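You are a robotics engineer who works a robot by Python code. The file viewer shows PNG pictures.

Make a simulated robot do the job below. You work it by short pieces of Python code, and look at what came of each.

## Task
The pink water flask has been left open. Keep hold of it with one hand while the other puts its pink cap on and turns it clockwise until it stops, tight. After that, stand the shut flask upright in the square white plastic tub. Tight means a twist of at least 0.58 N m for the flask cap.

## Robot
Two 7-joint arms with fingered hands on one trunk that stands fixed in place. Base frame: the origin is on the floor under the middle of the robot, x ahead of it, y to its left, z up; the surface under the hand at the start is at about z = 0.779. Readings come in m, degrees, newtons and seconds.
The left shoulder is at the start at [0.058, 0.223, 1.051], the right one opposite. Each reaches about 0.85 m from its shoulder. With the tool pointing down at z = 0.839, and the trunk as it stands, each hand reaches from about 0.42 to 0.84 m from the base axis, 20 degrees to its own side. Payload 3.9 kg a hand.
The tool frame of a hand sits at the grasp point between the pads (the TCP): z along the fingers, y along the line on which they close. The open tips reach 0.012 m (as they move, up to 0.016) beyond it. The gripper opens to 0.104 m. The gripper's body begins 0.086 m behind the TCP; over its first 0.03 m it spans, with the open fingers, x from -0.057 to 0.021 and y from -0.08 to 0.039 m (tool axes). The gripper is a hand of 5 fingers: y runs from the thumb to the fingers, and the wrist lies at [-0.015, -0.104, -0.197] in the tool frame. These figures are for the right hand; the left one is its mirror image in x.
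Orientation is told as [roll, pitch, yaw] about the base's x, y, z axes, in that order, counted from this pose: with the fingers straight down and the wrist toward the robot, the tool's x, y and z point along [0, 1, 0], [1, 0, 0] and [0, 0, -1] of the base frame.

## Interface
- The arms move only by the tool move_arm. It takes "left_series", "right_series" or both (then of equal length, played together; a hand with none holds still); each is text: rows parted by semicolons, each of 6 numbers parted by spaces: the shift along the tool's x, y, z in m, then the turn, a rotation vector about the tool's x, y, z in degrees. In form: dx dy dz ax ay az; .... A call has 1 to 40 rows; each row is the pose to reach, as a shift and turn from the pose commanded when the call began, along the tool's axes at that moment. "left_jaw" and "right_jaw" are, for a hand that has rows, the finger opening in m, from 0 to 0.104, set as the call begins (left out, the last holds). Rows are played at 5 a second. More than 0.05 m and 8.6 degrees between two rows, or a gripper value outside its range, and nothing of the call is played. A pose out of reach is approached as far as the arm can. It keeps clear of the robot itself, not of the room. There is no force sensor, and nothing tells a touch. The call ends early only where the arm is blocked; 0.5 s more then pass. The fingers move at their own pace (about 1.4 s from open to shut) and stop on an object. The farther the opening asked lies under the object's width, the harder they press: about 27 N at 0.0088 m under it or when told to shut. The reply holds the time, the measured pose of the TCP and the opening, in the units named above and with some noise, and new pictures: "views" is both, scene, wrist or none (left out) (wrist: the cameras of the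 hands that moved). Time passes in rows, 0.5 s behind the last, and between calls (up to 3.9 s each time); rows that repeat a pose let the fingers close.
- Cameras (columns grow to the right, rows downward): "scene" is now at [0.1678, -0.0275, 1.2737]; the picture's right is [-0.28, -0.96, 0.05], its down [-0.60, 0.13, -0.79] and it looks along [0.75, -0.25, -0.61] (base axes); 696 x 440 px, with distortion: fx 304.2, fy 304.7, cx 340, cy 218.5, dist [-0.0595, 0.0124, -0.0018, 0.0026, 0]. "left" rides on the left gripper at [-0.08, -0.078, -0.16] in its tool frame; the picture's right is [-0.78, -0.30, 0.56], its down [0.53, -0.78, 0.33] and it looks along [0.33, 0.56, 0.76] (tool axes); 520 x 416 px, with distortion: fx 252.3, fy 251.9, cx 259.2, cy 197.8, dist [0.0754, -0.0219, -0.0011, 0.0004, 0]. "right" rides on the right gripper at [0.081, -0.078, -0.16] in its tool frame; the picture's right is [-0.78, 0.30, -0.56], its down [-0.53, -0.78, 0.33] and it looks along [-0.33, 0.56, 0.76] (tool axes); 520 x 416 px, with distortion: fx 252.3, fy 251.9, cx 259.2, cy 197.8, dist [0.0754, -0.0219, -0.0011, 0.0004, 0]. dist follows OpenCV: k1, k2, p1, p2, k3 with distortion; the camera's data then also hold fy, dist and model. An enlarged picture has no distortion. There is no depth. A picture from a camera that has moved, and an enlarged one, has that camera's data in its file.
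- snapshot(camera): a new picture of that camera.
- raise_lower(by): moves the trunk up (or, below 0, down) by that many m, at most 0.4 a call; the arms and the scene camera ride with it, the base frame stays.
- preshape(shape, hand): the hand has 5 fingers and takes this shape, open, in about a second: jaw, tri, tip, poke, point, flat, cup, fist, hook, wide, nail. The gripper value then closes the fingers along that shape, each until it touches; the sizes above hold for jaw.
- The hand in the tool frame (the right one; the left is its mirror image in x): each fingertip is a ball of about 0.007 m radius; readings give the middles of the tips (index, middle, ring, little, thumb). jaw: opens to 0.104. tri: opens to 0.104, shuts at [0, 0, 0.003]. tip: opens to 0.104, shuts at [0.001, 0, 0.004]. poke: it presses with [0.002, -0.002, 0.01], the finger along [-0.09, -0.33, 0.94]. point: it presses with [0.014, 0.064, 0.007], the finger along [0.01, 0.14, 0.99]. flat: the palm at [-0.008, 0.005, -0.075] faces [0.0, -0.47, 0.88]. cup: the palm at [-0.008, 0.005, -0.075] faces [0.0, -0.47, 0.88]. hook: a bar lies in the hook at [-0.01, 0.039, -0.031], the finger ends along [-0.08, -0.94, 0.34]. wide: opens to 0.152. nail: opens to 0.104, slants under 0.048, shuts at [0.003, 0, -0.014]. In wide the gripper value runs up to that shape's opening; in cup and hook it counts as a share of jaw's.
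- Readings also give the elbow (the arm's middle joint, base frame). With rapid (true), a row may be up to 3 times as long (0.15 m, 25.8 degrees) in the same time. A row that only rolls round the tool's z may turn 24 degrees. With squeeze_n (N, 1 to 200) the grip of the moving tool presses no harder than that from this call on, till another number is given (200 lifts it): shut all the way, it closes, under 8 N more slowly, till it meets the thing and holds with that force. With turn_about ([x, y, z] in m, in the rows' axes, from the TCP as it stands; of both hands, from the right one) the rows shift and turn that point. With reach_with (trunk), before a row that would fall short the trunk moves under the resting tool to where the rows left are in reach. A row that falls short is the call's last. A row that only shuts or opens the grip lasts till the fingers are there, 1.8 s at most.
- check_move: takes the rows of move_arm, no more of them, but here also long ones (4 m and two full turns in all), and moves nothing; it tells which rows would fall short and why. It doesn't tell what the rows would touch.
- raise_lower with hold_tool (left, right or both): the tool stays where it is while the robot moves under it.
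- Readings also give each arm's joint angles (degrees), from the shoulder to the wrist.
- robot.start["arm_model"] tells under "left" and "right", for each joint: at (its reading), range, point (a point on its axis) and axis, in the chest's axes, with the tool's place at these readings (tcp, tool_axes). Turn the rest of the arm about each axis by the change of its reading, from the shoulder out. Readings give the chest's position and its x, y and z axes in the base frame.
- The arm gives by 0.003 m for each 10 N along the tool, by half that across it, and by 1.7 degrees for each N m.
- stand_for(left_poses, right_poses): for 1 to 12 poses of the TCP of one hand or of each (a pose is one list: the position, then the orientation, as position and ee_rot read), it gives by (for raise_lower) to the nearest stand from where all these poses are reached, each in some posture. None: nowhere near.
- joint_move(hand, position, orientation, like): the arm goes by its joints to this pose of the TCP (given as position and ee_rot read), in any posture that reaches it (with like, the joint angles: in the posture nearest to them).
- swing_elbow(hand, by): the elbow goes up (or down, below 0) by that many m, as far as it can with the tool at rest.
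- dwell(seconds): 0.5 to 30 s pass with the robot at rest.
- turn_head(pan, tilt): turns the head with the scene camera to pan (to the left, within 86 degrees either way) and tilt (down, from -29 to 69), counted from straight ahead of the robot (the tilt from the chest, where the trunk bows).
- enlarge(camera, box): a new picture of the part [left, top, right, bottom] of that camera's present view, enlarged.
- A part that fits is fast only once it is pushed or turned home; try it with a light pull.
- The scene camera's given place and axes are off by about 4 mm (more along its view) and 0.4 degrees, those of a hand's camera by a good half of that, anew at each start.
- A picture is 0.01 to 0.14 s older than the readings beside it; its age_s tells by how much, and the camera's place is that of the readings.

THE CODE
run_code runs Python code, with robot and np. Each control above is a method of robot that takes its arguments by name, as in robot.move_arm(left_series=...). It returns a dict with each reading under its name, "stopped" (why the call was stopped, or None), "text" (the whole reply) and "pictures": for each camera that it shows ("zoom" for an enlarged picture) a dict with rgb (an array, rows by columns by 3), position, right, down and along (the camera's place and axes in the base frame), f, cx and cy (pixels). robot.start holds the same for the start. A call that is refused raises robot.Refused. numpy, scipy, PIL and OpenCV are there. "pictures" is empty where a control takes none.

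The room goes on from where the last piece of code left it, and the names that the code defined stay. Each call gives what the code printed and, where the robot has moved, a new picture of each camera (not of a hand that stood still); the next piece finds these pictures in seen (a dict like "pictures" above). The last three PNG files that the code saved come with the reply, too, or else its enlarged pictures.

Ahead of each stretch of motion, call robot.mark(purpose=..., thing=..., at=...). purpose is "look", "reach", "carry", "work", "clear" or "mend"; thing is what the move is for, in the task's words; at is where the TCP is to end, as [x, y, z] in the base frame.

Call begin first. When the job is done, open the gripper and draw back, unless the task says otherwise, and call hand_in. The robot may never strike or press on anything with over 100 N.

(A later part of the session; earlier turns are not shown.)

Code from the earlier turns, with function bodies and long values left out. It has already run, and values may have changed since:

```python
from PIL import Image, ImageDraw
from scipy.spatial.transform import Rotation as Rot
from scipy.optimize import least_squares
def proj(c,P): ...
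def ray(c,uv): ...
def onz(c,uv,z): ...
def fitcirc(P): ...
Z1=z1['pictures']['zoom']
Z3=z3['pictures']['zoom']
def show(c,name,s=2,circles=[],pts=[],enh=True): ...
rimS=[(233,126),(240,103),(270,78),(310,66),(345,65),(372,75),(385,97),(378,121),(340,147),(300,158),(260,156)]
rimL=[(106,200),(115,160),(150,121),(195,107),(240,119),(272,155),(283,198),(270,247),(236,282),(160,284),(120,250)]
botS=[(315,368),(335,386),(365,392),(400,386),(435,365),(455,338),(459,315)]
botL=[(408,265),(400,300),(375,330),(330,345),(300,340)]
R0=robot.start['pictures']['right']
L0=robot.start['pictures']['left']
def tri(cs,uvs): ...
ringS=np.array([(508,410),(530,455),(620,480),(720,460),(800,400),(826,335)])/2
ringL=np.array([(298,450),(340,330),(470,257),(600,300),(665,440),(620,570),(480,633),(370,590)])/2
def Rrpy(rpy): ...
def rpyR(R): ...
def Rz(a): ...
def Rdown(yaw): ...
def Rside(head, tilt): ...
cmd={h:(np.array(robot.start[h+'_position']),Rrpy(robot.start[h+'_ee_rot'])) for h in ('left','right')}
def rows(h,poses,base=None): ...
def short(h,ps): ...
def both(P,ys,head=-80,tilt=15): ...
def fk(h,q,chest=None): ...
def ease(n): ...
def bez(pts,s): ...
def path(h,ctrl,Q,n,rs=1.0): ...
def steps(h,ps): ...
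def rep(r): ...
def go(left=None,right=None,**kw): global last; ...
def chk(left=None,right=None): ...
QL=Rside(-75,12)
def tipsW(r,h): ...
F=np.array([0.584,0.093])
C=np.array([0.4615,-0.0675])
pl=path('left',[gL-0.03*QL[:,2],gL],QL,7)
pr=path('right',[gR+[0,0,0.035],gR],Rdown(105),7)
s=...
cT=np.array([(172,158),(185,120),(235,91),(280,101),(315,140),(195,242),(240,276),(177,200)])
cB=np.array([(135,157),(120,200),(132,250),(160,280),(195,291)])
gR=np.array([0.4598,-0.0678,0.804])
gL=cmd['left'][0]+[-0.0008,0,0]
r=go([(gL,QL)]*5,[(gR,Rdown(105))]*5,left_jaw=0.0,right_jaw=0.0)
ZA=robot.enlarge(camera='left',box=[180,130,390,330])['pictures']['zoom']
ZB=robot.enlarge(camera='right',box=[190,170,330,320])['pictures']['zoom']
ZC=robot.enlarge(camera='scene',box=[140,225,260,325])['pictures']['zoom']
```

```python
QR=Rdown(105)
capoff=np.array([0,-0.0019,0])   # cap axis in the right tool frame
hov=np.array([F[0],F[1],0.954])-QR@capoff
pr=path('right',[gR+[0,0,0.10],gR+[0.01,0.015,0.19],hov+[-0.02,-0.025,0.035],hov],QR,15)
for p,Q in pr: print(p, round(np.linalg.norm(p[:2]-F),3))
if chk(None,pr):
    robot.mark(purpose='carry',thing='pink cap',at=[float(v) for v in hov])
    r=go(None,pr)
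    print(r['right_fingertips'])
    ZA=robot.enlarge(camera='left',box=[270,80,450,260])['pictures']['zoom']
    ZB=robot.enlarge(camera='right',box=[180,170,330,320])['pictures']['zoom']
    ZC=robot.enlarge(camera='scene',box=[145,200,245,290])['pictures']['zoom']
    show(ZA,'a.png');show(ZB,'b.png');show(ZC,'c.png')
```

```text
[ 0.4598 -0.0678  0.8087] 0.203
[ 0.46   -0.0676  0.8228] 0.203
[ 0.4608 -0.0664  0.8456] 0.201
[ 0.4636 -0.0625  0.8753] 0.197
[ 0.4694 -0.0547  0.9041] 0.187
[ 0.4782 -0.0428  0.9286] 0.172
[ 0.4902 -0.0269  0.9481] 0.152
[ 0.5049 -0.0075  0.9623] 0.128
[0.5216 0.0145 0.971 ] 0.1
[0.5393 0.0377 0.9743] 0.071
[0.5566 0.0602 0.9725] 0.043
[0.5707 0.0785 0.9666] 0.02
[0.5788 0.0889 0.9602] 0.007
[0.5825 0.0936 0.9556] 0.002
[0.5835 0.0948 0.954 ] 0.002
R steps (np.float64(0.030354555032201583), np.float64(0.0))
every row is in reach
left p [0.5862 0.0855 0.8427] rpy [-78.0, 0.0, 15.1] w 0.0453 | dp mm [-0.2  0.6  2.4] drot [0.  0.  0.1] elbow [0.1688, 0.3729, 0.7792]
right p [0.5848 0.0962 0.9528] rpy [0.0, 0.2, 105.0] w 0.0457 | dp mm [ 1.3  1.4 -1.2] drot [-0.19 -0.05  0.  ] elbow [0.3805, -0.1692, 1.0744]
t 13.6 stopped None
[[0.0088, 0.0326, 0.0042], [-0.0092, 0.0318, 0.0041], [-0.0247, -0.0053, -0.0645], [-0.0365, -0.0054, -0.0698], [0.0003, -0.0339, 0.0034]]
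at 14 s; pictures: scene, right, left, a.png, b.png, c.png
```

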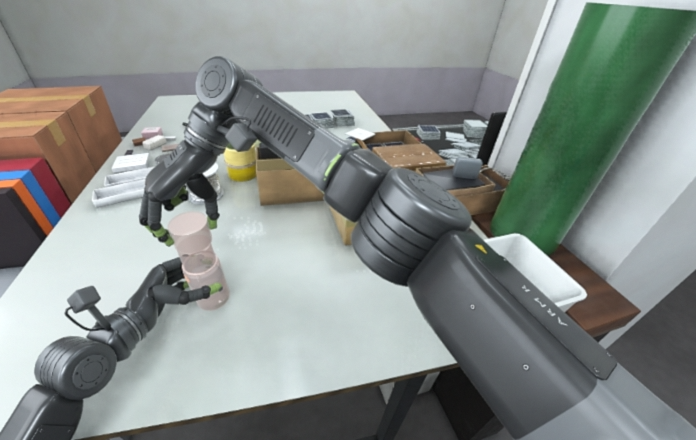

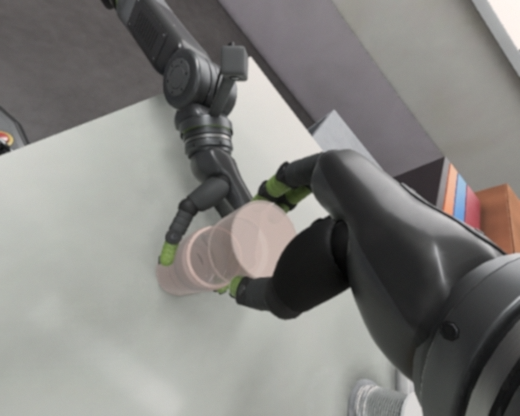

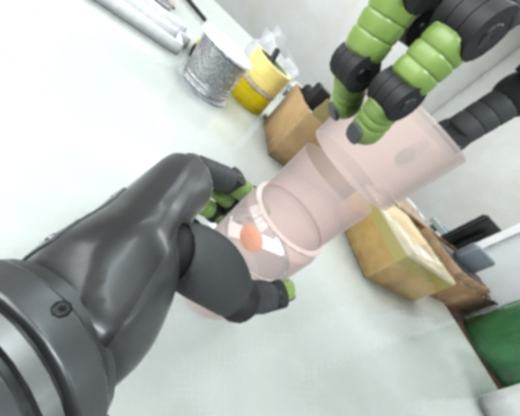

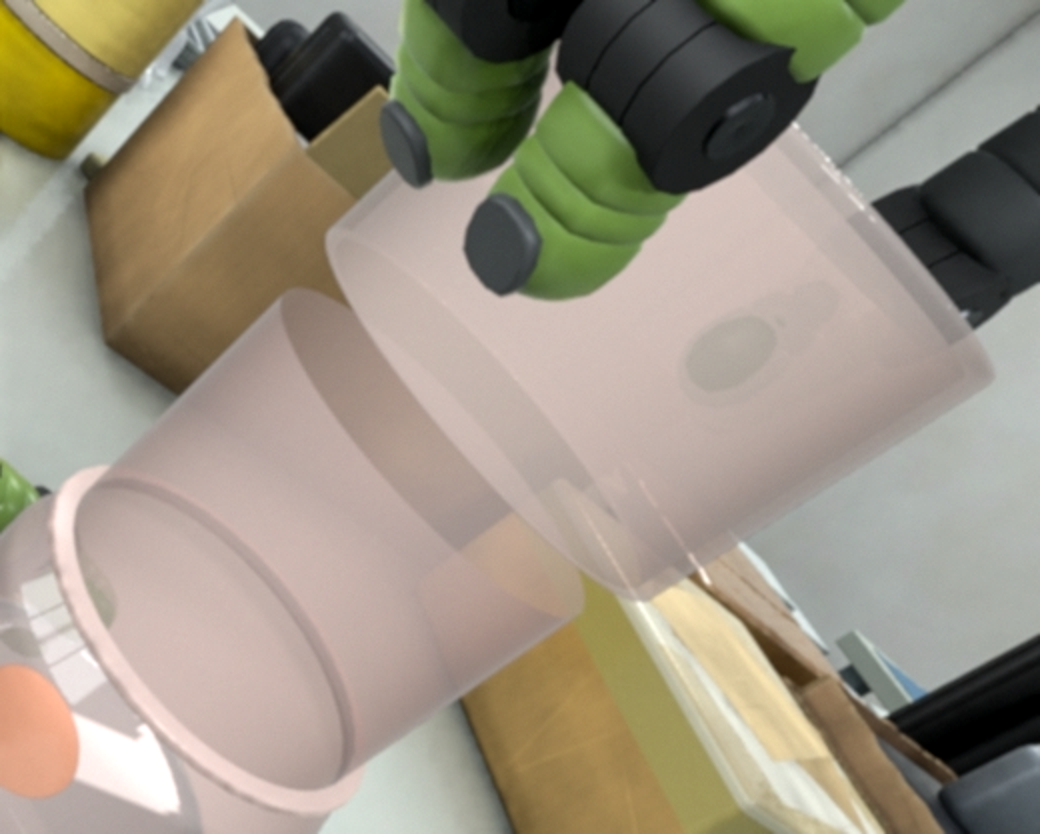

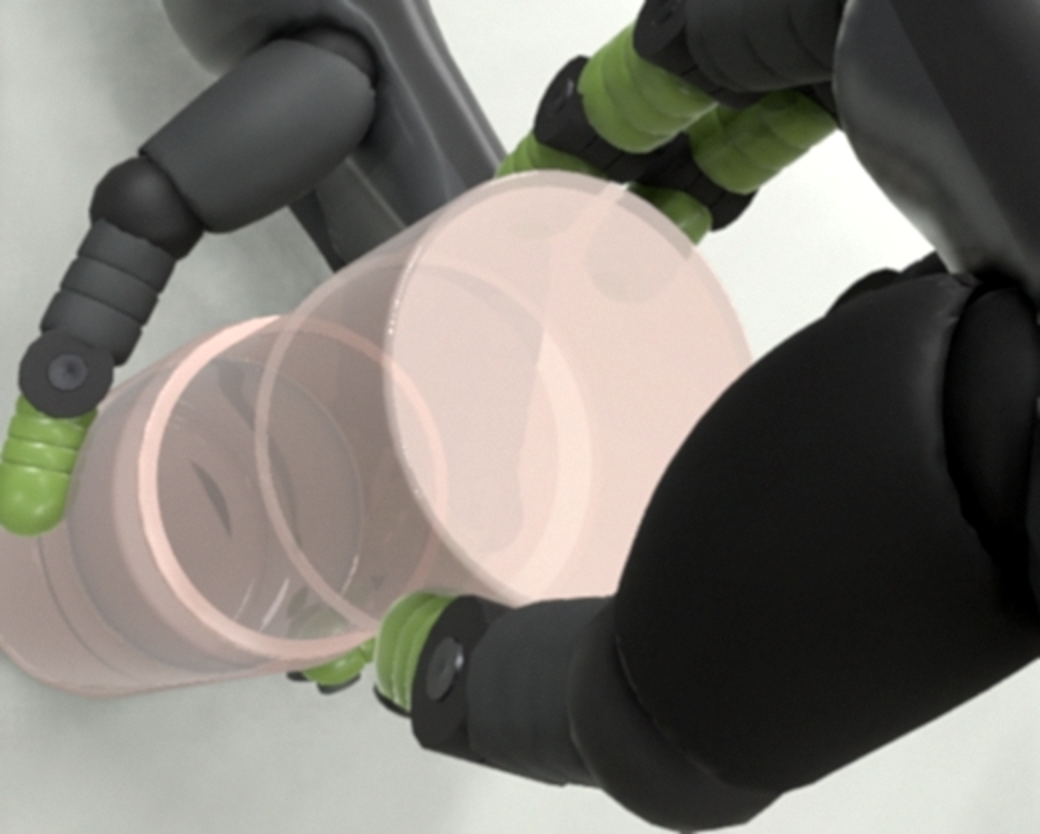

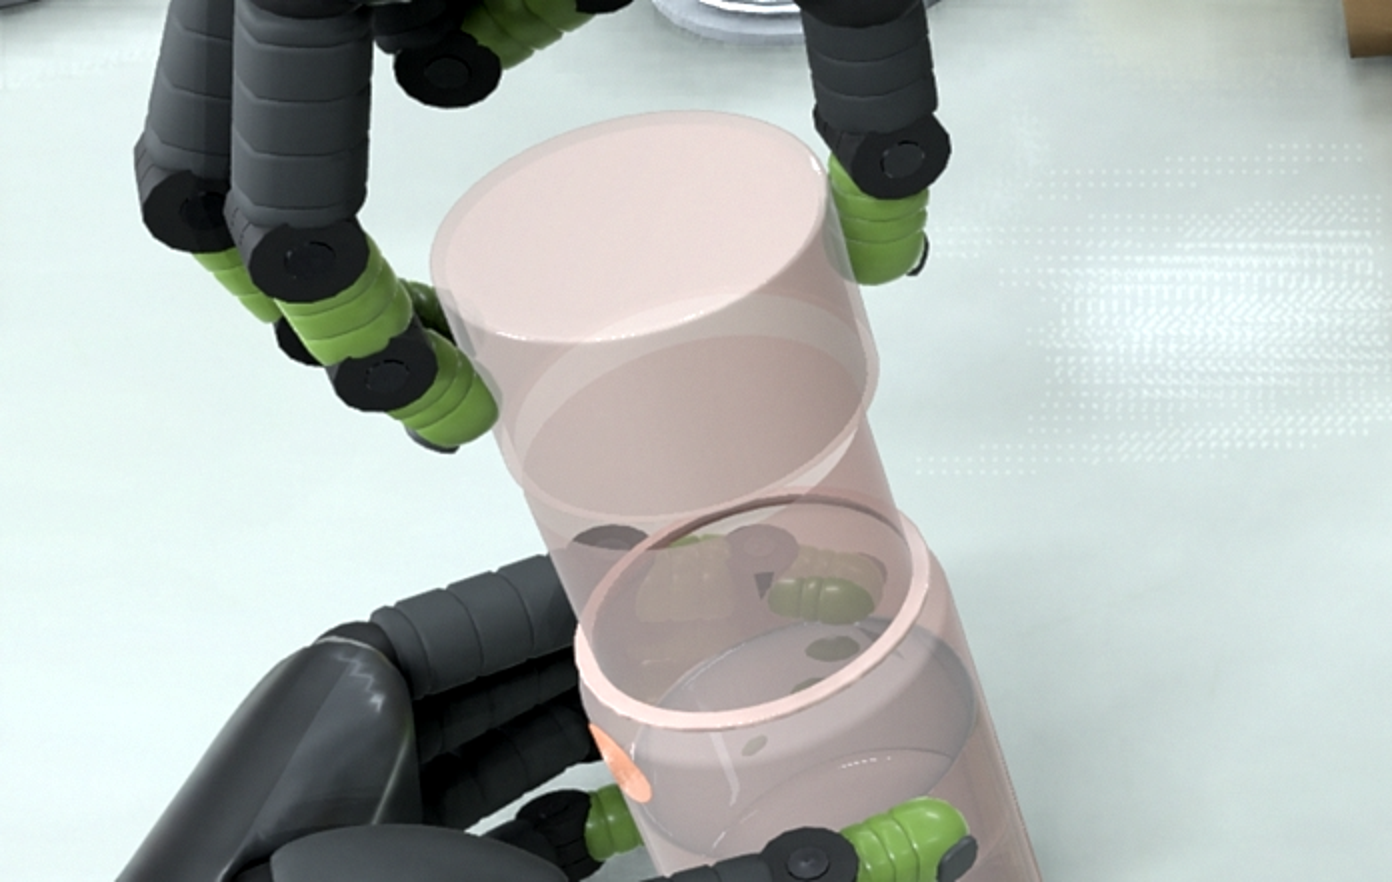

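```python
def circ3(c,ax,r,n=360):
    ax=np.array([ax[0],ax[1],1.]);ax/=np.linalg.norm(ax)
    u=np.cross([0,1,0],ax);u/=np.linalg.norm(u);v=np.cross(ax,u)
    th=np.linspace(0,2*np.pi,n+1)
    return np.array(c)+r*(np.cos(th)[:,None]*u+np.sin(th)[:,None]*v)
def dpoly(P,uv):
    a=P[:-1][None];b=P[1:][None];q=uv[:,None]
    t=np.clip(((q-a)*(b-a)).sum(2)/((b-a)**2).sum(2),0,1)
    d=q-(a+t[...,None]*(b-a));n=np.linalg.norm(d,axis=2);i=n.argmin(1);k=np.arange(len(uv))
    e=(b-a)[0][i];s=np.sign(e[:,0]*d[k,i,1]-e[:,1]*d[k,i,0])
    return n[k,i]*s
def model(x):
    fx,fy,zr,fa,fb,rn,hr,rr,cx,cy,cz,ca,cb,rc,hc=x[:15]
    fax=np.array([fa,fb,1.]);cax=np.array([ca,cb,1.])
    return {'rim':circ3([fx,fy,zr],fax,rn),'ring':circ3(np.array([fx,fy,zr])-hr*fax,fax,rr),
            'base':circ3(np.array([fx,fy,zr])-0.137*fax,fax,0.032),
            'cb':circ3([cx,cy,cz],cax,rc),'ct':circ3(np.array([cx,cy,cz])+hc*cax,cax,rc)}
X0=np.array([0.584,0.093,0.917,0,0,0.027,0.039,0.030,0.584,0.093,0.928,0,0,0.0297,0.039])
SG=np.array([1,1,1,.05,.05,.001,.002,.001,1,1,1,.1,.1,.0003,.0005])
def fit(obs,x0=X0):
    n=len(obs)
    def res(x):
        m=model(x);out=[(x[:15]-x0)/SG]
        for i,(c,d) in enumerate(obs):
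            off=x[15+3*i:18+3*i];out.append(off/(0.002 if i==0 else 0.005))
            for k,uv in d.items():
                out.append(dpoly(proj(c,m[k]+off),(np.array(uv,float)+0.5)/2-0.5)/0.8)
        return np.concatenate(out)
    s=least_squares(res,np.r_[x0,np.zeros(3*n)],x_scale=0.001,loss='soft_l1')
    x=s.x;print('rms',np.sqrt(np.mean(s.fun**2)))
    print('flask',x[:3],'tilt deg',np.degrees(x[3:5]),'rn,hr,rr',x[5:8]);print('cap',x[8:11],'tilt deg',np.degrees(x[11:13]),'r,h',x[13:15]);print('offs',x[15:])
    print('cap-rim mm',(x[8:11]-x[:3])*1000)
    return x
def overlay(obs,x,names=('a.png','b.png','c.png')):
    m=model(x)
    for i,((c,d),nm) in enumerate(zip(obs,names)):
        a=c['rgb'].astype(float);lo,hi=np.percentile(a,15),np.percentile(a,99.5);a=np.clip((a-lo)/(hi-lo),0,1)**1.6*255
        im=Image.fromarray(a.astype(np.uint8)).resize((a.shape[1]*2,a.shape[0]*2),Image.BICUBIC);dr=ImageDraw.Draw(im)
        for k,P in m.items():
            for q in (proj(c,P[::6]+x[15+3*i:18+3*i])+0.5)*2-0.5: dr.ellipse([q[0]-1,q[1]-1,q[0]+1,q[1]+1],fill=(0,0,255) if k[0]=='c' else (255,0,0))
        im.save(nm)
obs=[(ZA,{'rim':[(281,305),(298,289),(330,297),(296,355),(340,420),(400,490),(460,551),(520,597),(565,617),(584,600),(581,578)],
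          'ring':[(51,520),(62,485),(100,466),(59,575),(96,645),(160,729),(240,794),(310,814),(352,795),(362,770)],
          'cb':[(326,240),(338,285),(380,350),(440,425),(510,500),(580,568),(620,595),(645,600)],
          'ct':[(795,125),(875,208),(968,325),(994,372)]}),
     (ZB,{'ring':[(139,490),(150,410),(195,348),(270,316),(155,560),(200,625),(270,658),(446,480)],
          'cb':[(255,440),(265,365),(300,302),(268,515),(305,580),(370,635)],
          'ct':[(384,370),(400,280),(450,205),(540,170),(630,190),(700,250),(748,345),(400,465),(440,535),(505,598)],
          'rim':[(558,460),(545,385),(540,545)]}),
     (ZC,{'ct':[(430,265),(460,200),(560,135),(690,110),(785,130),(828,185),(800,250),(700,315),(570,343),(470,325)],
          'cb':[(510,468),(545,505),(620,520),(720,508),(810,465),(865,410),(878,365)],
          'ring':[(576,660),(600,705),(680,728),(780,712),(870,665),(920,605),(928,555)],
          'rim':[(530,440),(600,372),(730,335),(820,352)]})]
x=fit(obs);overlay(obs,x)
```

```text
rms 0.8577204222491512
flask [0.5832 0.0958 0.9192] tilt deg [0.8623 1.2565] rn,hr,rr [0.027  0.0403 0.0298]
cap [0.5841 0.094  0.927 ] tilt deg [-0.3233 -0.1198] r,h [0.0297 0.0392]
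offs [-0.0002  0.     -0.0006  0.0001  0.0035  0.0012  0.001  -0.0039  0.0028]
cap-rim mm [ 0.8435 -1.7757  7.8506]
at 14 s; pictures: a.png, b.png, c.png
```

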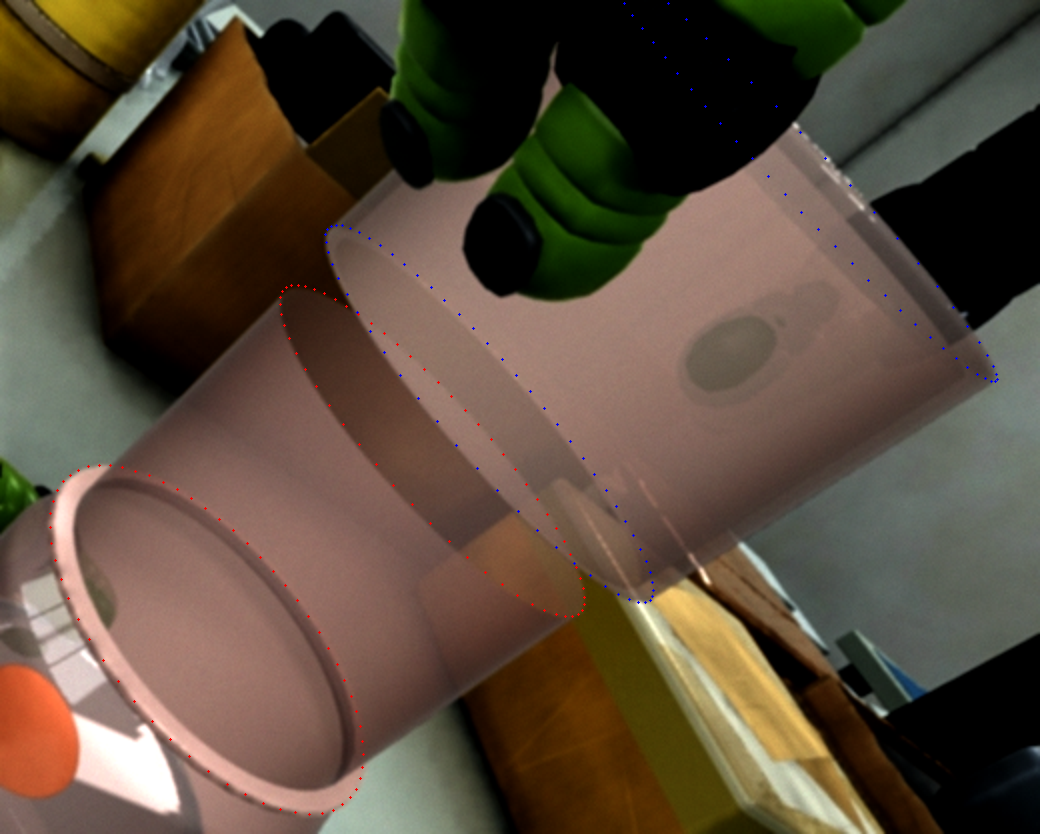

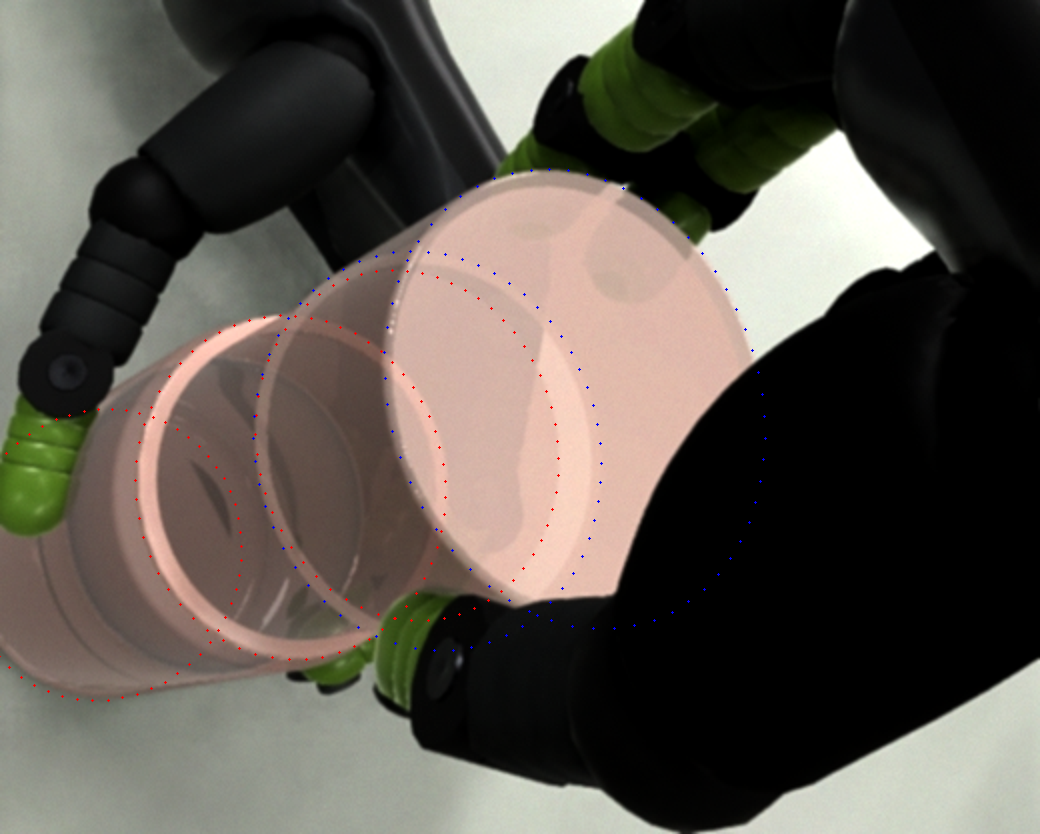

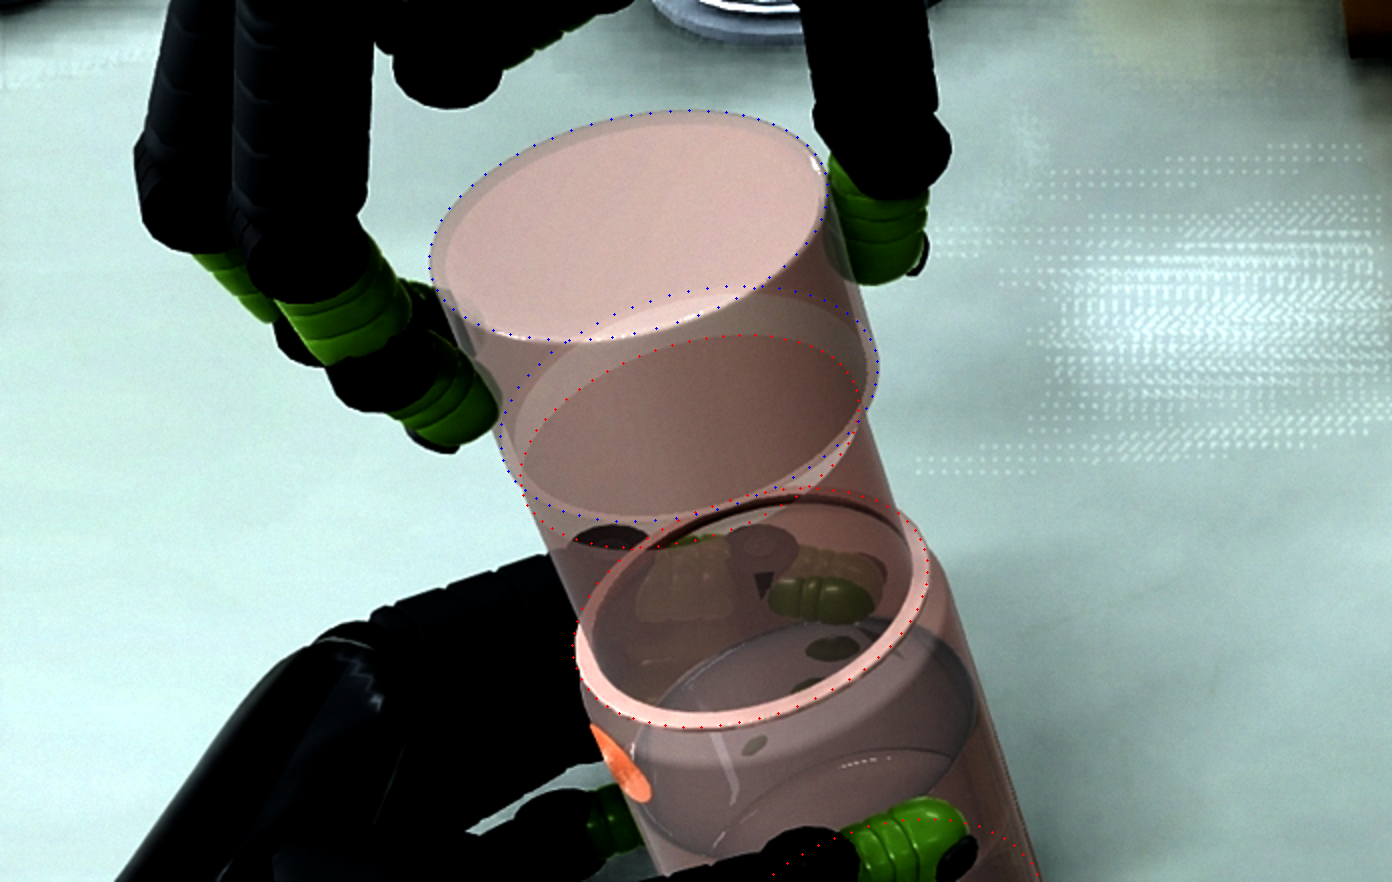

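```python
ZD=robot.enlarge(camera='scene',box=[140,225,260,325])['pictures']['zoom']
ZE=robot.enlarge(camera='left',box=[180,130,390,330])['pictures']['zoom']
ZF=robot.enlarge(camera='right',box=[145,210,245,305])['pictures']['zoom']
show(ZD,'a.png');show(ZE,'b.png');show(ZF,'c.png')
```

```text
at 14 s; pictures: a.png, b.png, c.png
```

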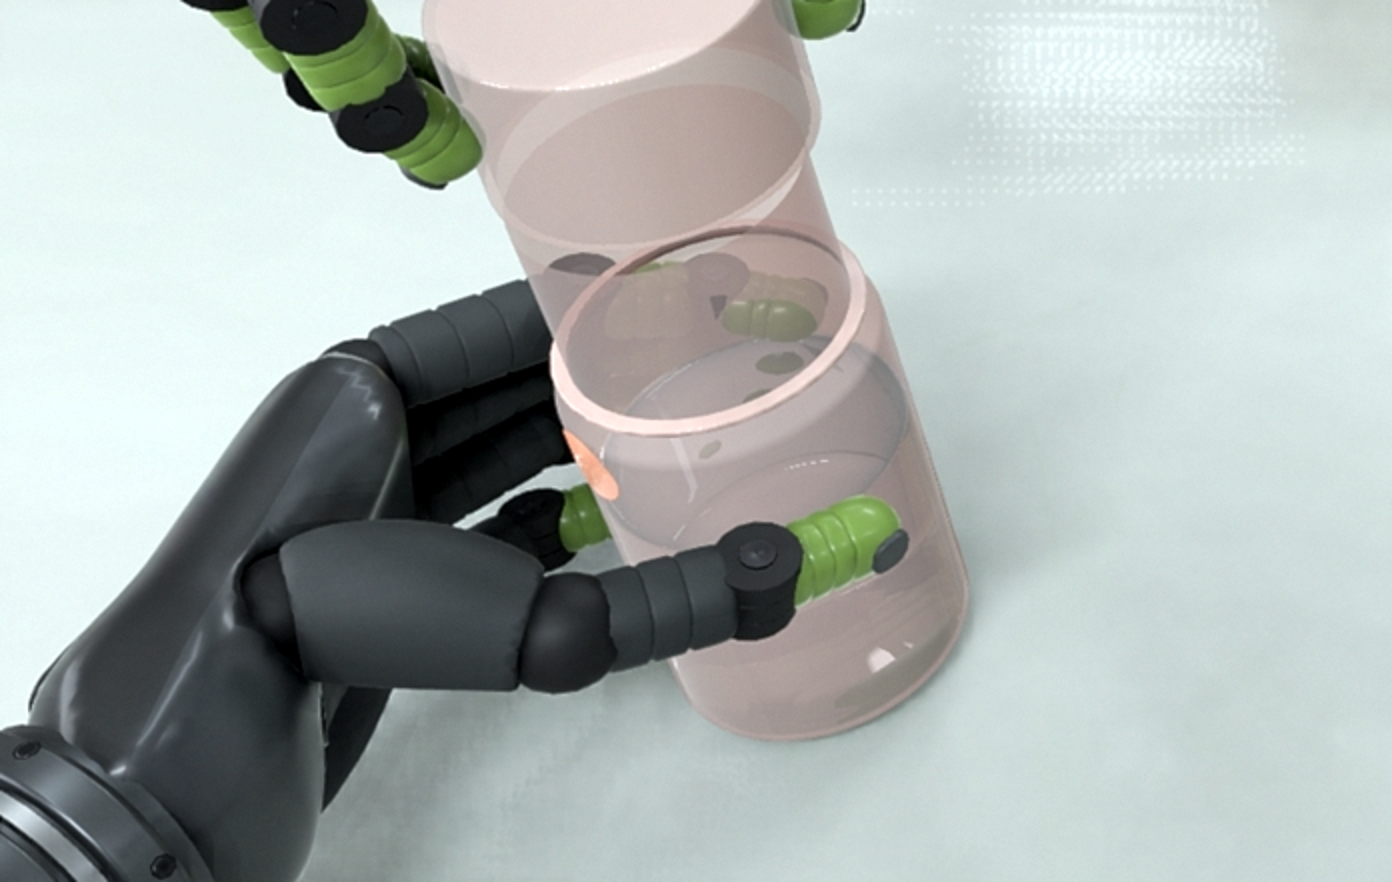

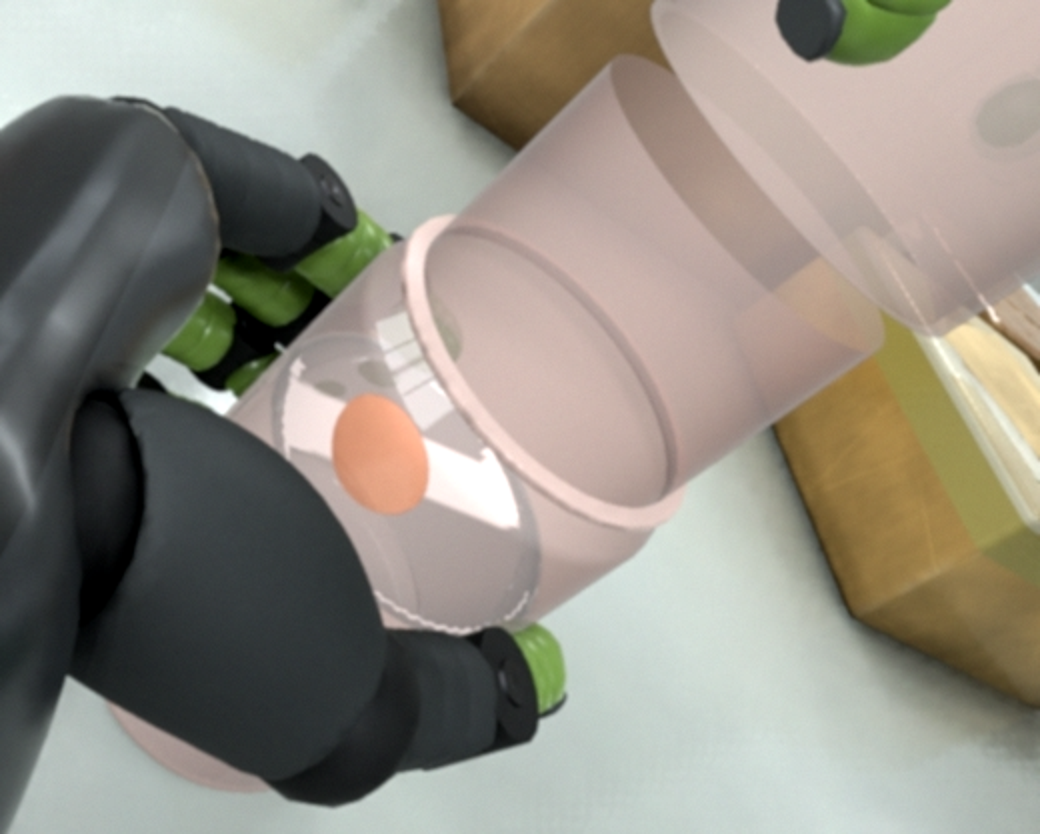

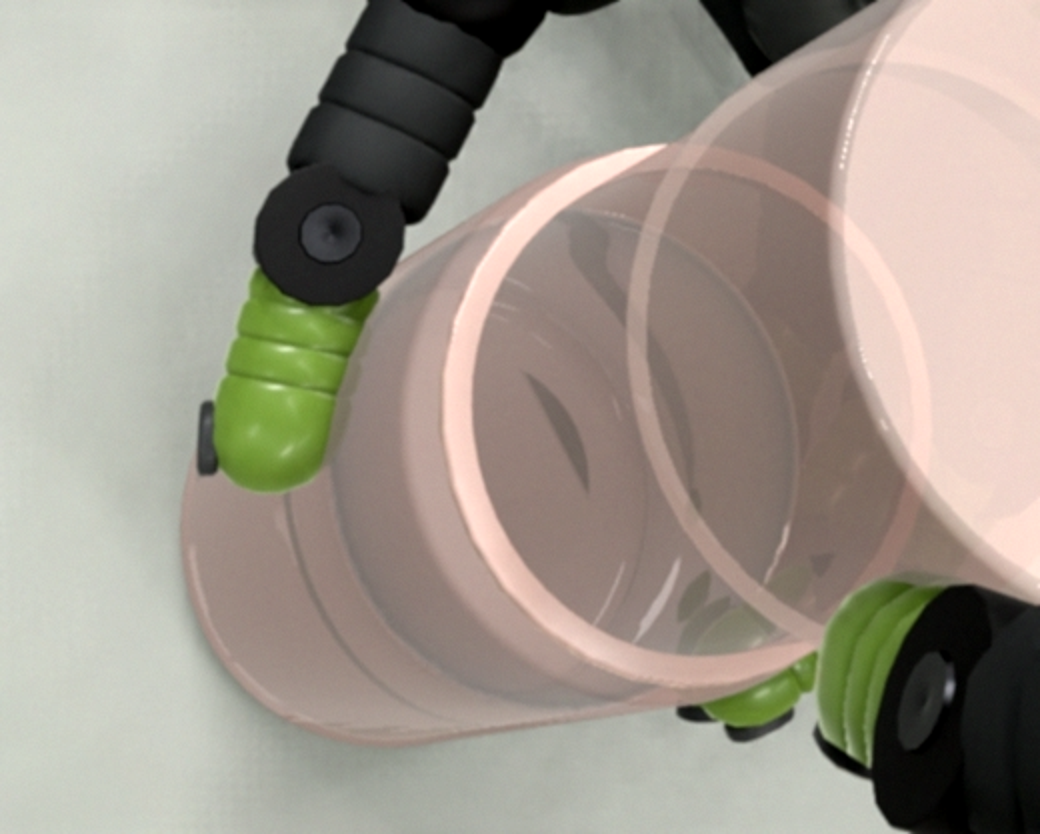

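```python
def remap(c_from,c_to,uv2):
    r=ray(c_from,(np.array(uv2,float)+0.5)/2-0.5)
    return [tuple(p) for p in (proj(c_to,c_from['position']+r)+0.5)*2-0.5]
obs[0][1]['base']=remap(ZE,ZA,[(108,705),(135,742),(175,772),(220,788)])
obs[1][1]['base']=remap(ZF,ZB,[(181,530),(190,590),(230,670),(290,722),(370,745)])
obs[2][1]['base']=remap(ZD,ZC,[(690,700),(730,730),(790,741),(860,728),(920,690),(960,640),(970,605)])
x=fit(obs)
# same fit for the untouched flask at the start, as a check of the method
obs0=[(Z3,{'rim':np.array(rimL)*2,'ring':ringL*2,'base':np.array(botL)*2}),(Z1,{'rim':np.array(rimS)*2,'ring':ringS*2,'base':np.array(botS)*2})]
x0=fit(obs0)
```

```text
rms 1.2893529414856717
flask [0.5847 0.0948 0.9182] tilt deg [0.6557 1.3435] rn,hr,rr [0.0272 0.0408 0.0302]
cap [0.5854 0.093  0.9261] tilt deg [-0.1263 -0.2035] r,h [0.03   0.0396]
offs [-0.0003 -0.0003 -0.     -0.0006  0.0062 -0.0008  0.0028 -0.0021  0.001 ]
cap-rim mm [ 0.7406 -1.8093  7.8469]
rms 0.8675947039020429
flask [0.5844 0.0938 0.914 ] tilt deg [-0.0058  0.242 ] rn,hr,rr [0.0272 0.041  0.0302]
cap [0.584 0.093 0.928] tilt deg [0. 0.] r,h [0.0297 0.039 ]
offs [-0.0004  0.0006 -0.0006  0.003  -0.0048  0.0052]
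cap-rim mm [-0.4178 -0.8322 13.9571]
at 14 s; pictures: none, as the robot has not moved
```

```python
Rc=Rot.from_rotvec([1.15,-0.68,0],degrees=True).as_matrix()
piv=np.array([0.583+0.016,0.092+0.027,0.779])
pL=piv+Rc@(cmd['left'][0]-piv);QL2=Rc@cmd['left'][1]
print(pL-cmd['left'][0])
pR=cmd['right'][0]+[-0.0024,-0.001,-0.006]
robot.mark(purpose='carry',thing='pink cap onto the flask neck',at=[float(v) for v in pR])
r=go(path('left',[pL],QL2,3),path('right',[pR],QR,3))
def three():
    global ZA,ZB,ZC
    ZA=robot.enlarge(camera='left',box=[200,110,450,330])['pictures']['zoom']
    ZB=robot.enlarge(camera='right',box=[150,180,310,320])['pictures']['zoom']
    ZC=robot.enlarge(camera='scene',box=[145,205,250,315])['pictures']['zoom']
    show(ZA,'a.png');show(ZB,'b.png');show(ZC,'c.png')
three()
```

```text
[-0.0007 -0.0012 -0.0008]
left p [0.5857 0.0849 0.8407] rpy [-77.1, -0.9, 14.9] w 0.0455 | dp mm [-0.   1.2  1.2] drot [-0.05  0.04 -0.09] elbow [0.1688, 0.3729, 0.7792]
right p [0.5818 0.0921 0.9472] rpy [0.0, 0.2, 105.0] w 0.0457 | dp mm [ 0.7 -1.7 -0.8] drot [-0.19 -0.05  0.  ] elbow [0.3834, -0.1799, 1.0802]
t 14.5 stopped None
at 14 s; pictures: scene, right, a.png, b.png, c.png
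```

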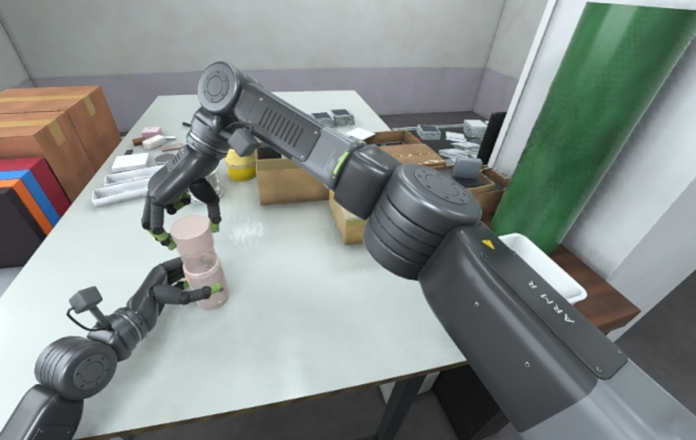

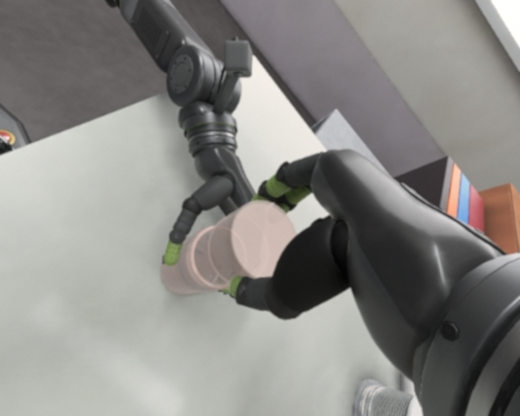

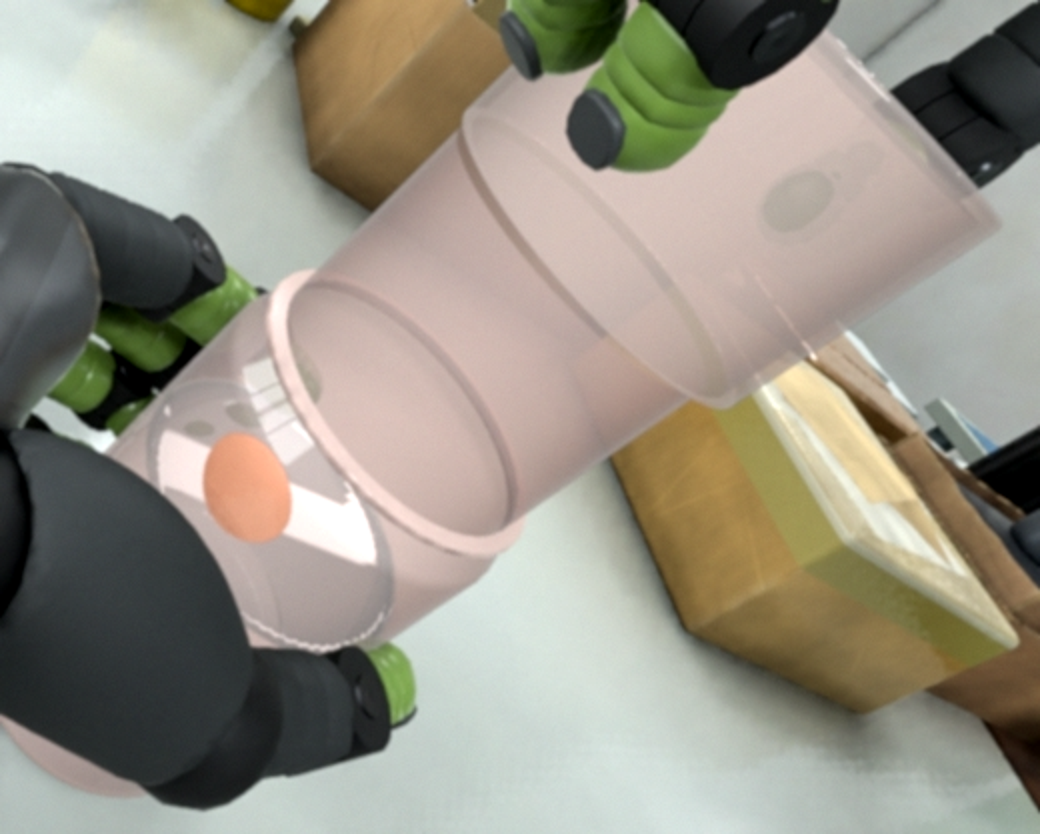

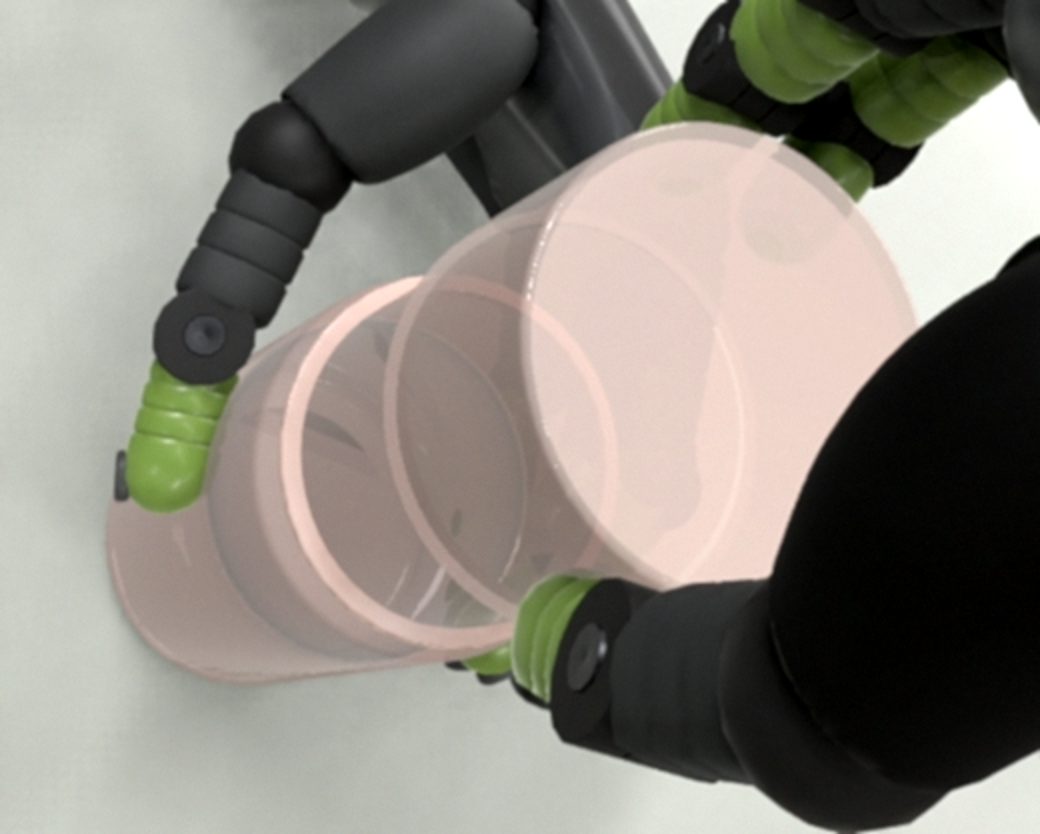

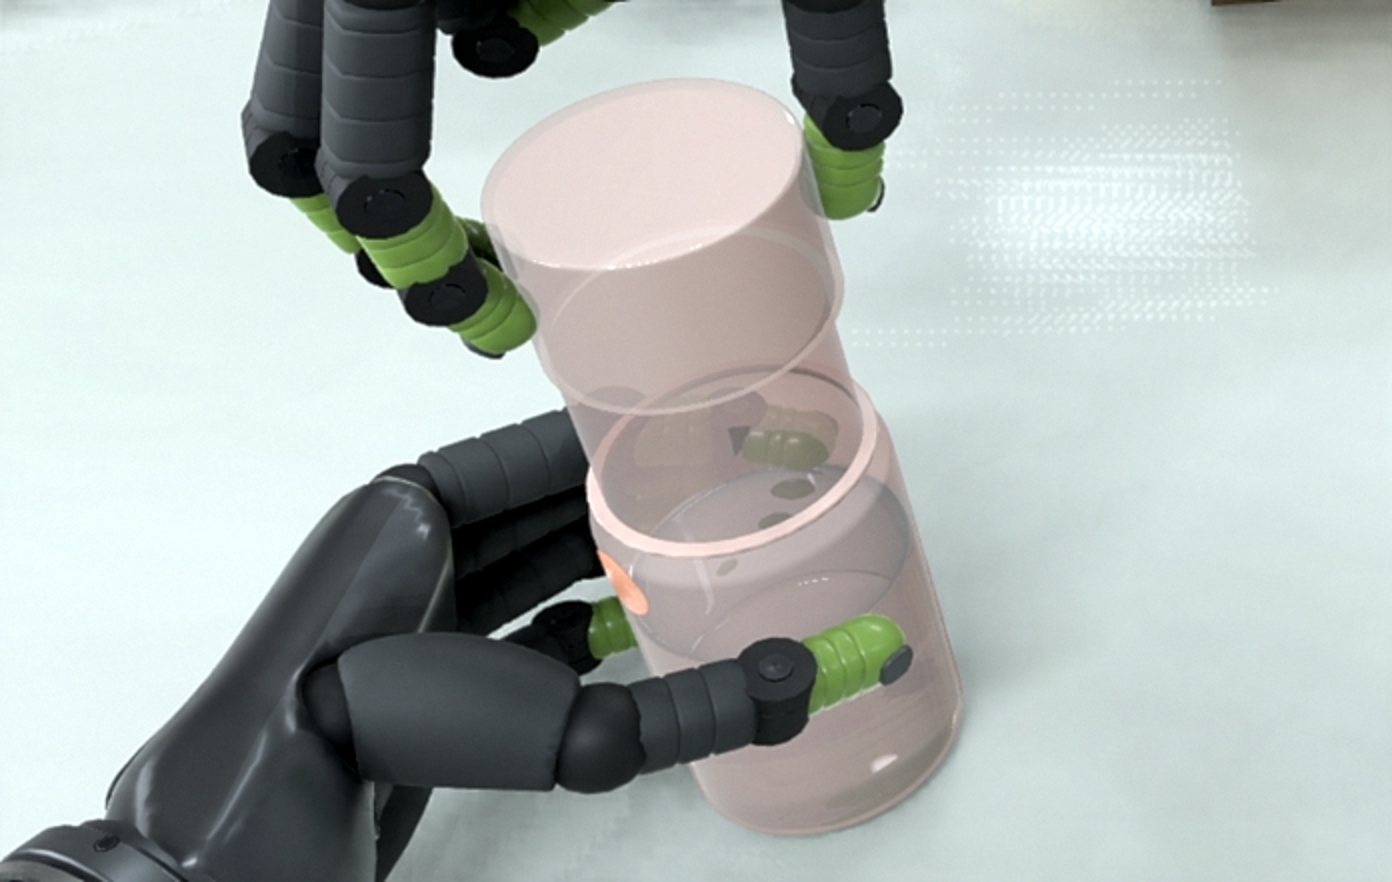

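```python
obs=[(ZA,{'rim':[(458,140),(475,192),(520,250),(575,310),(700,345),(660,280)],
          'ring':[(266,320),(278,288),(305,270),(272,360),(310,430),(370,502),(430,543),(485,556),(518,540),(525,520)],
          'cb':[(462,120),(475,165),(520,232),(580,303),(640,360),(690,398),(722,408)],
          'ct':[(828,33),(895,98),(975,187),(1001,222)],'base':[(15,742),(60,778),(115,795)]}),
     (ZB,{'ring':[(281,450),(292,380),(335,315),(410,277),(297,525),(345,600),(420,645),(618,470)],
          'cb':[(384,410),(395,330),(430,268),(397,490),(440,565),(505,618)],
          'ct':[(521,340),(540,235),(595,158),(690,122),(790,148),(860,210),(912,310),(538,435),(585,520),(660,585)],
          'rim':[(738,430),(718,335),(710,555)],'base':[(107,545),(122,605),(170,660),(240,685)]}),
     (ZC,{'ct':[(482,205),(505,155),(590,98),(690,78),(770,95),(803,140),(780,195),(700,248),(595,269),(515,252)],
          'cb':[(545,368),(580,402),(645,414),(720,404),(790,368),(835,320),(843,285)],
          'ring':[(586,495),(605,535),(675,556),(755,544),(825,508),(868,460),(876,420)],
          'base':[(712,800),(750,826),(805,835),(870,820),(925,785),(958,740),(963,705)]})]
X1=X0.copy();X1[10]=0.92
x=fit(obs,X1)
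def camR(c): return np.c_[c['right'],c['down'],c['along']]
CAMT={}
for h,c in (('right',R0),('left',L0)):
    Q=Rrpy(robot.start[h+'_ee_rot']);CAMT[h]=(np.array([0.081 if h=='right' else -0.080,-0.078,-0.16]),Q.T@camR(c))
def camtcp(h,c=None,pr=True):
    c=c or robot.snapshot(camera=h)['pictures'][h]
    Q=camR(c)@np.linalg.inv(CAMT[h][1]);Q=Rot.from_matrix(Q).as_matrix();p=c['position']-Q@CAMT[h][0]
    dp=(p-cmd[h][0])*1000;dr=Rot.from_matrix(Q@cmd[h][1].T).as_rotvec(degrees=True)
    if pr:print(h,'by camera: p',p,'dp mm',np.round(dp,1),'drot',np.round(dr,2))
    return dp,dr
camtcp('right');camtcp('left')
```

```text
rms 1.3506611959497465
flask [0.584  0.0919 0.9185] tilt deg [-0.3249  0.3284] rn,hr,rr [0.0273 0.0409 0.0302]
cap [0.5838 0.0898 0.9201] tilt deg [-0.3559 -0.1557] r,h [0.03   0.0395]
offs [ 0.     -0.0004  0.     -0.0012  0.0078 -0.0014  0.0011 -0.0017  0.0012]
cap-rim mm [-0.2153 -2.0267  1.6108]
right by camera: p [0.5812 0.0931 0.9466] dp mm [ 0.1 -0.7 -1.4] drot [-0.3  -0.    0.13]
left by camera: p [0.586  0.0842 0.8412] dp mm [0.3 0.4 1.7] drot [-0.02  0.03 -0.07]
at 14 s; pictures: none, as the robot has not moved
```

```python
p=cmd['right'][0]+[0.0002,0.0017,0]
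ps=[(p+[0,0,-d],QR) for d in (0.0,0.001,0.003,0.006,0.010,0.014)]
robot.mark(purpose='carry',thing='pink cap onto the flask neck',at=[float(v) for v in p+[0,0,-0.036]])
r=go(None,ps)
dp,dr=camtcp('right');camtcp('left')
three()
```

```text
left p [0.5856 0.0848 0.8407] rpy [-77.2, -0.8, 14.9] w 0.0455 | dp mm [-0.1  1.1  1.2] drot [-0.17  0.11 -0.09] elbow [0.1724, 0.3736, 0.7796]
right p [0.5812 0.0956 0.9346] rpy [0.0, 0.2, 105.0] w 0.0454 | dp mm [-0.1  0.1  0.6] drot [-0.19 -0.05  0.  ] elbow [0.3832, -0.1848, 1.0775]
t 16.1 stopped None
right by camera: p [0.5809 0.0954 0.9332] dp mm [-0.4 -0.2 -0.8] drot [-0.26  0.04 -0.01]
left by camera: p [0.5858 0.0841 0.8413] dp mm [0.1 0.4 1.8] drot [-0.06  0.08 -0.11]
at 16 s; pictures: scene, right, a.png, b.png, c.png
```

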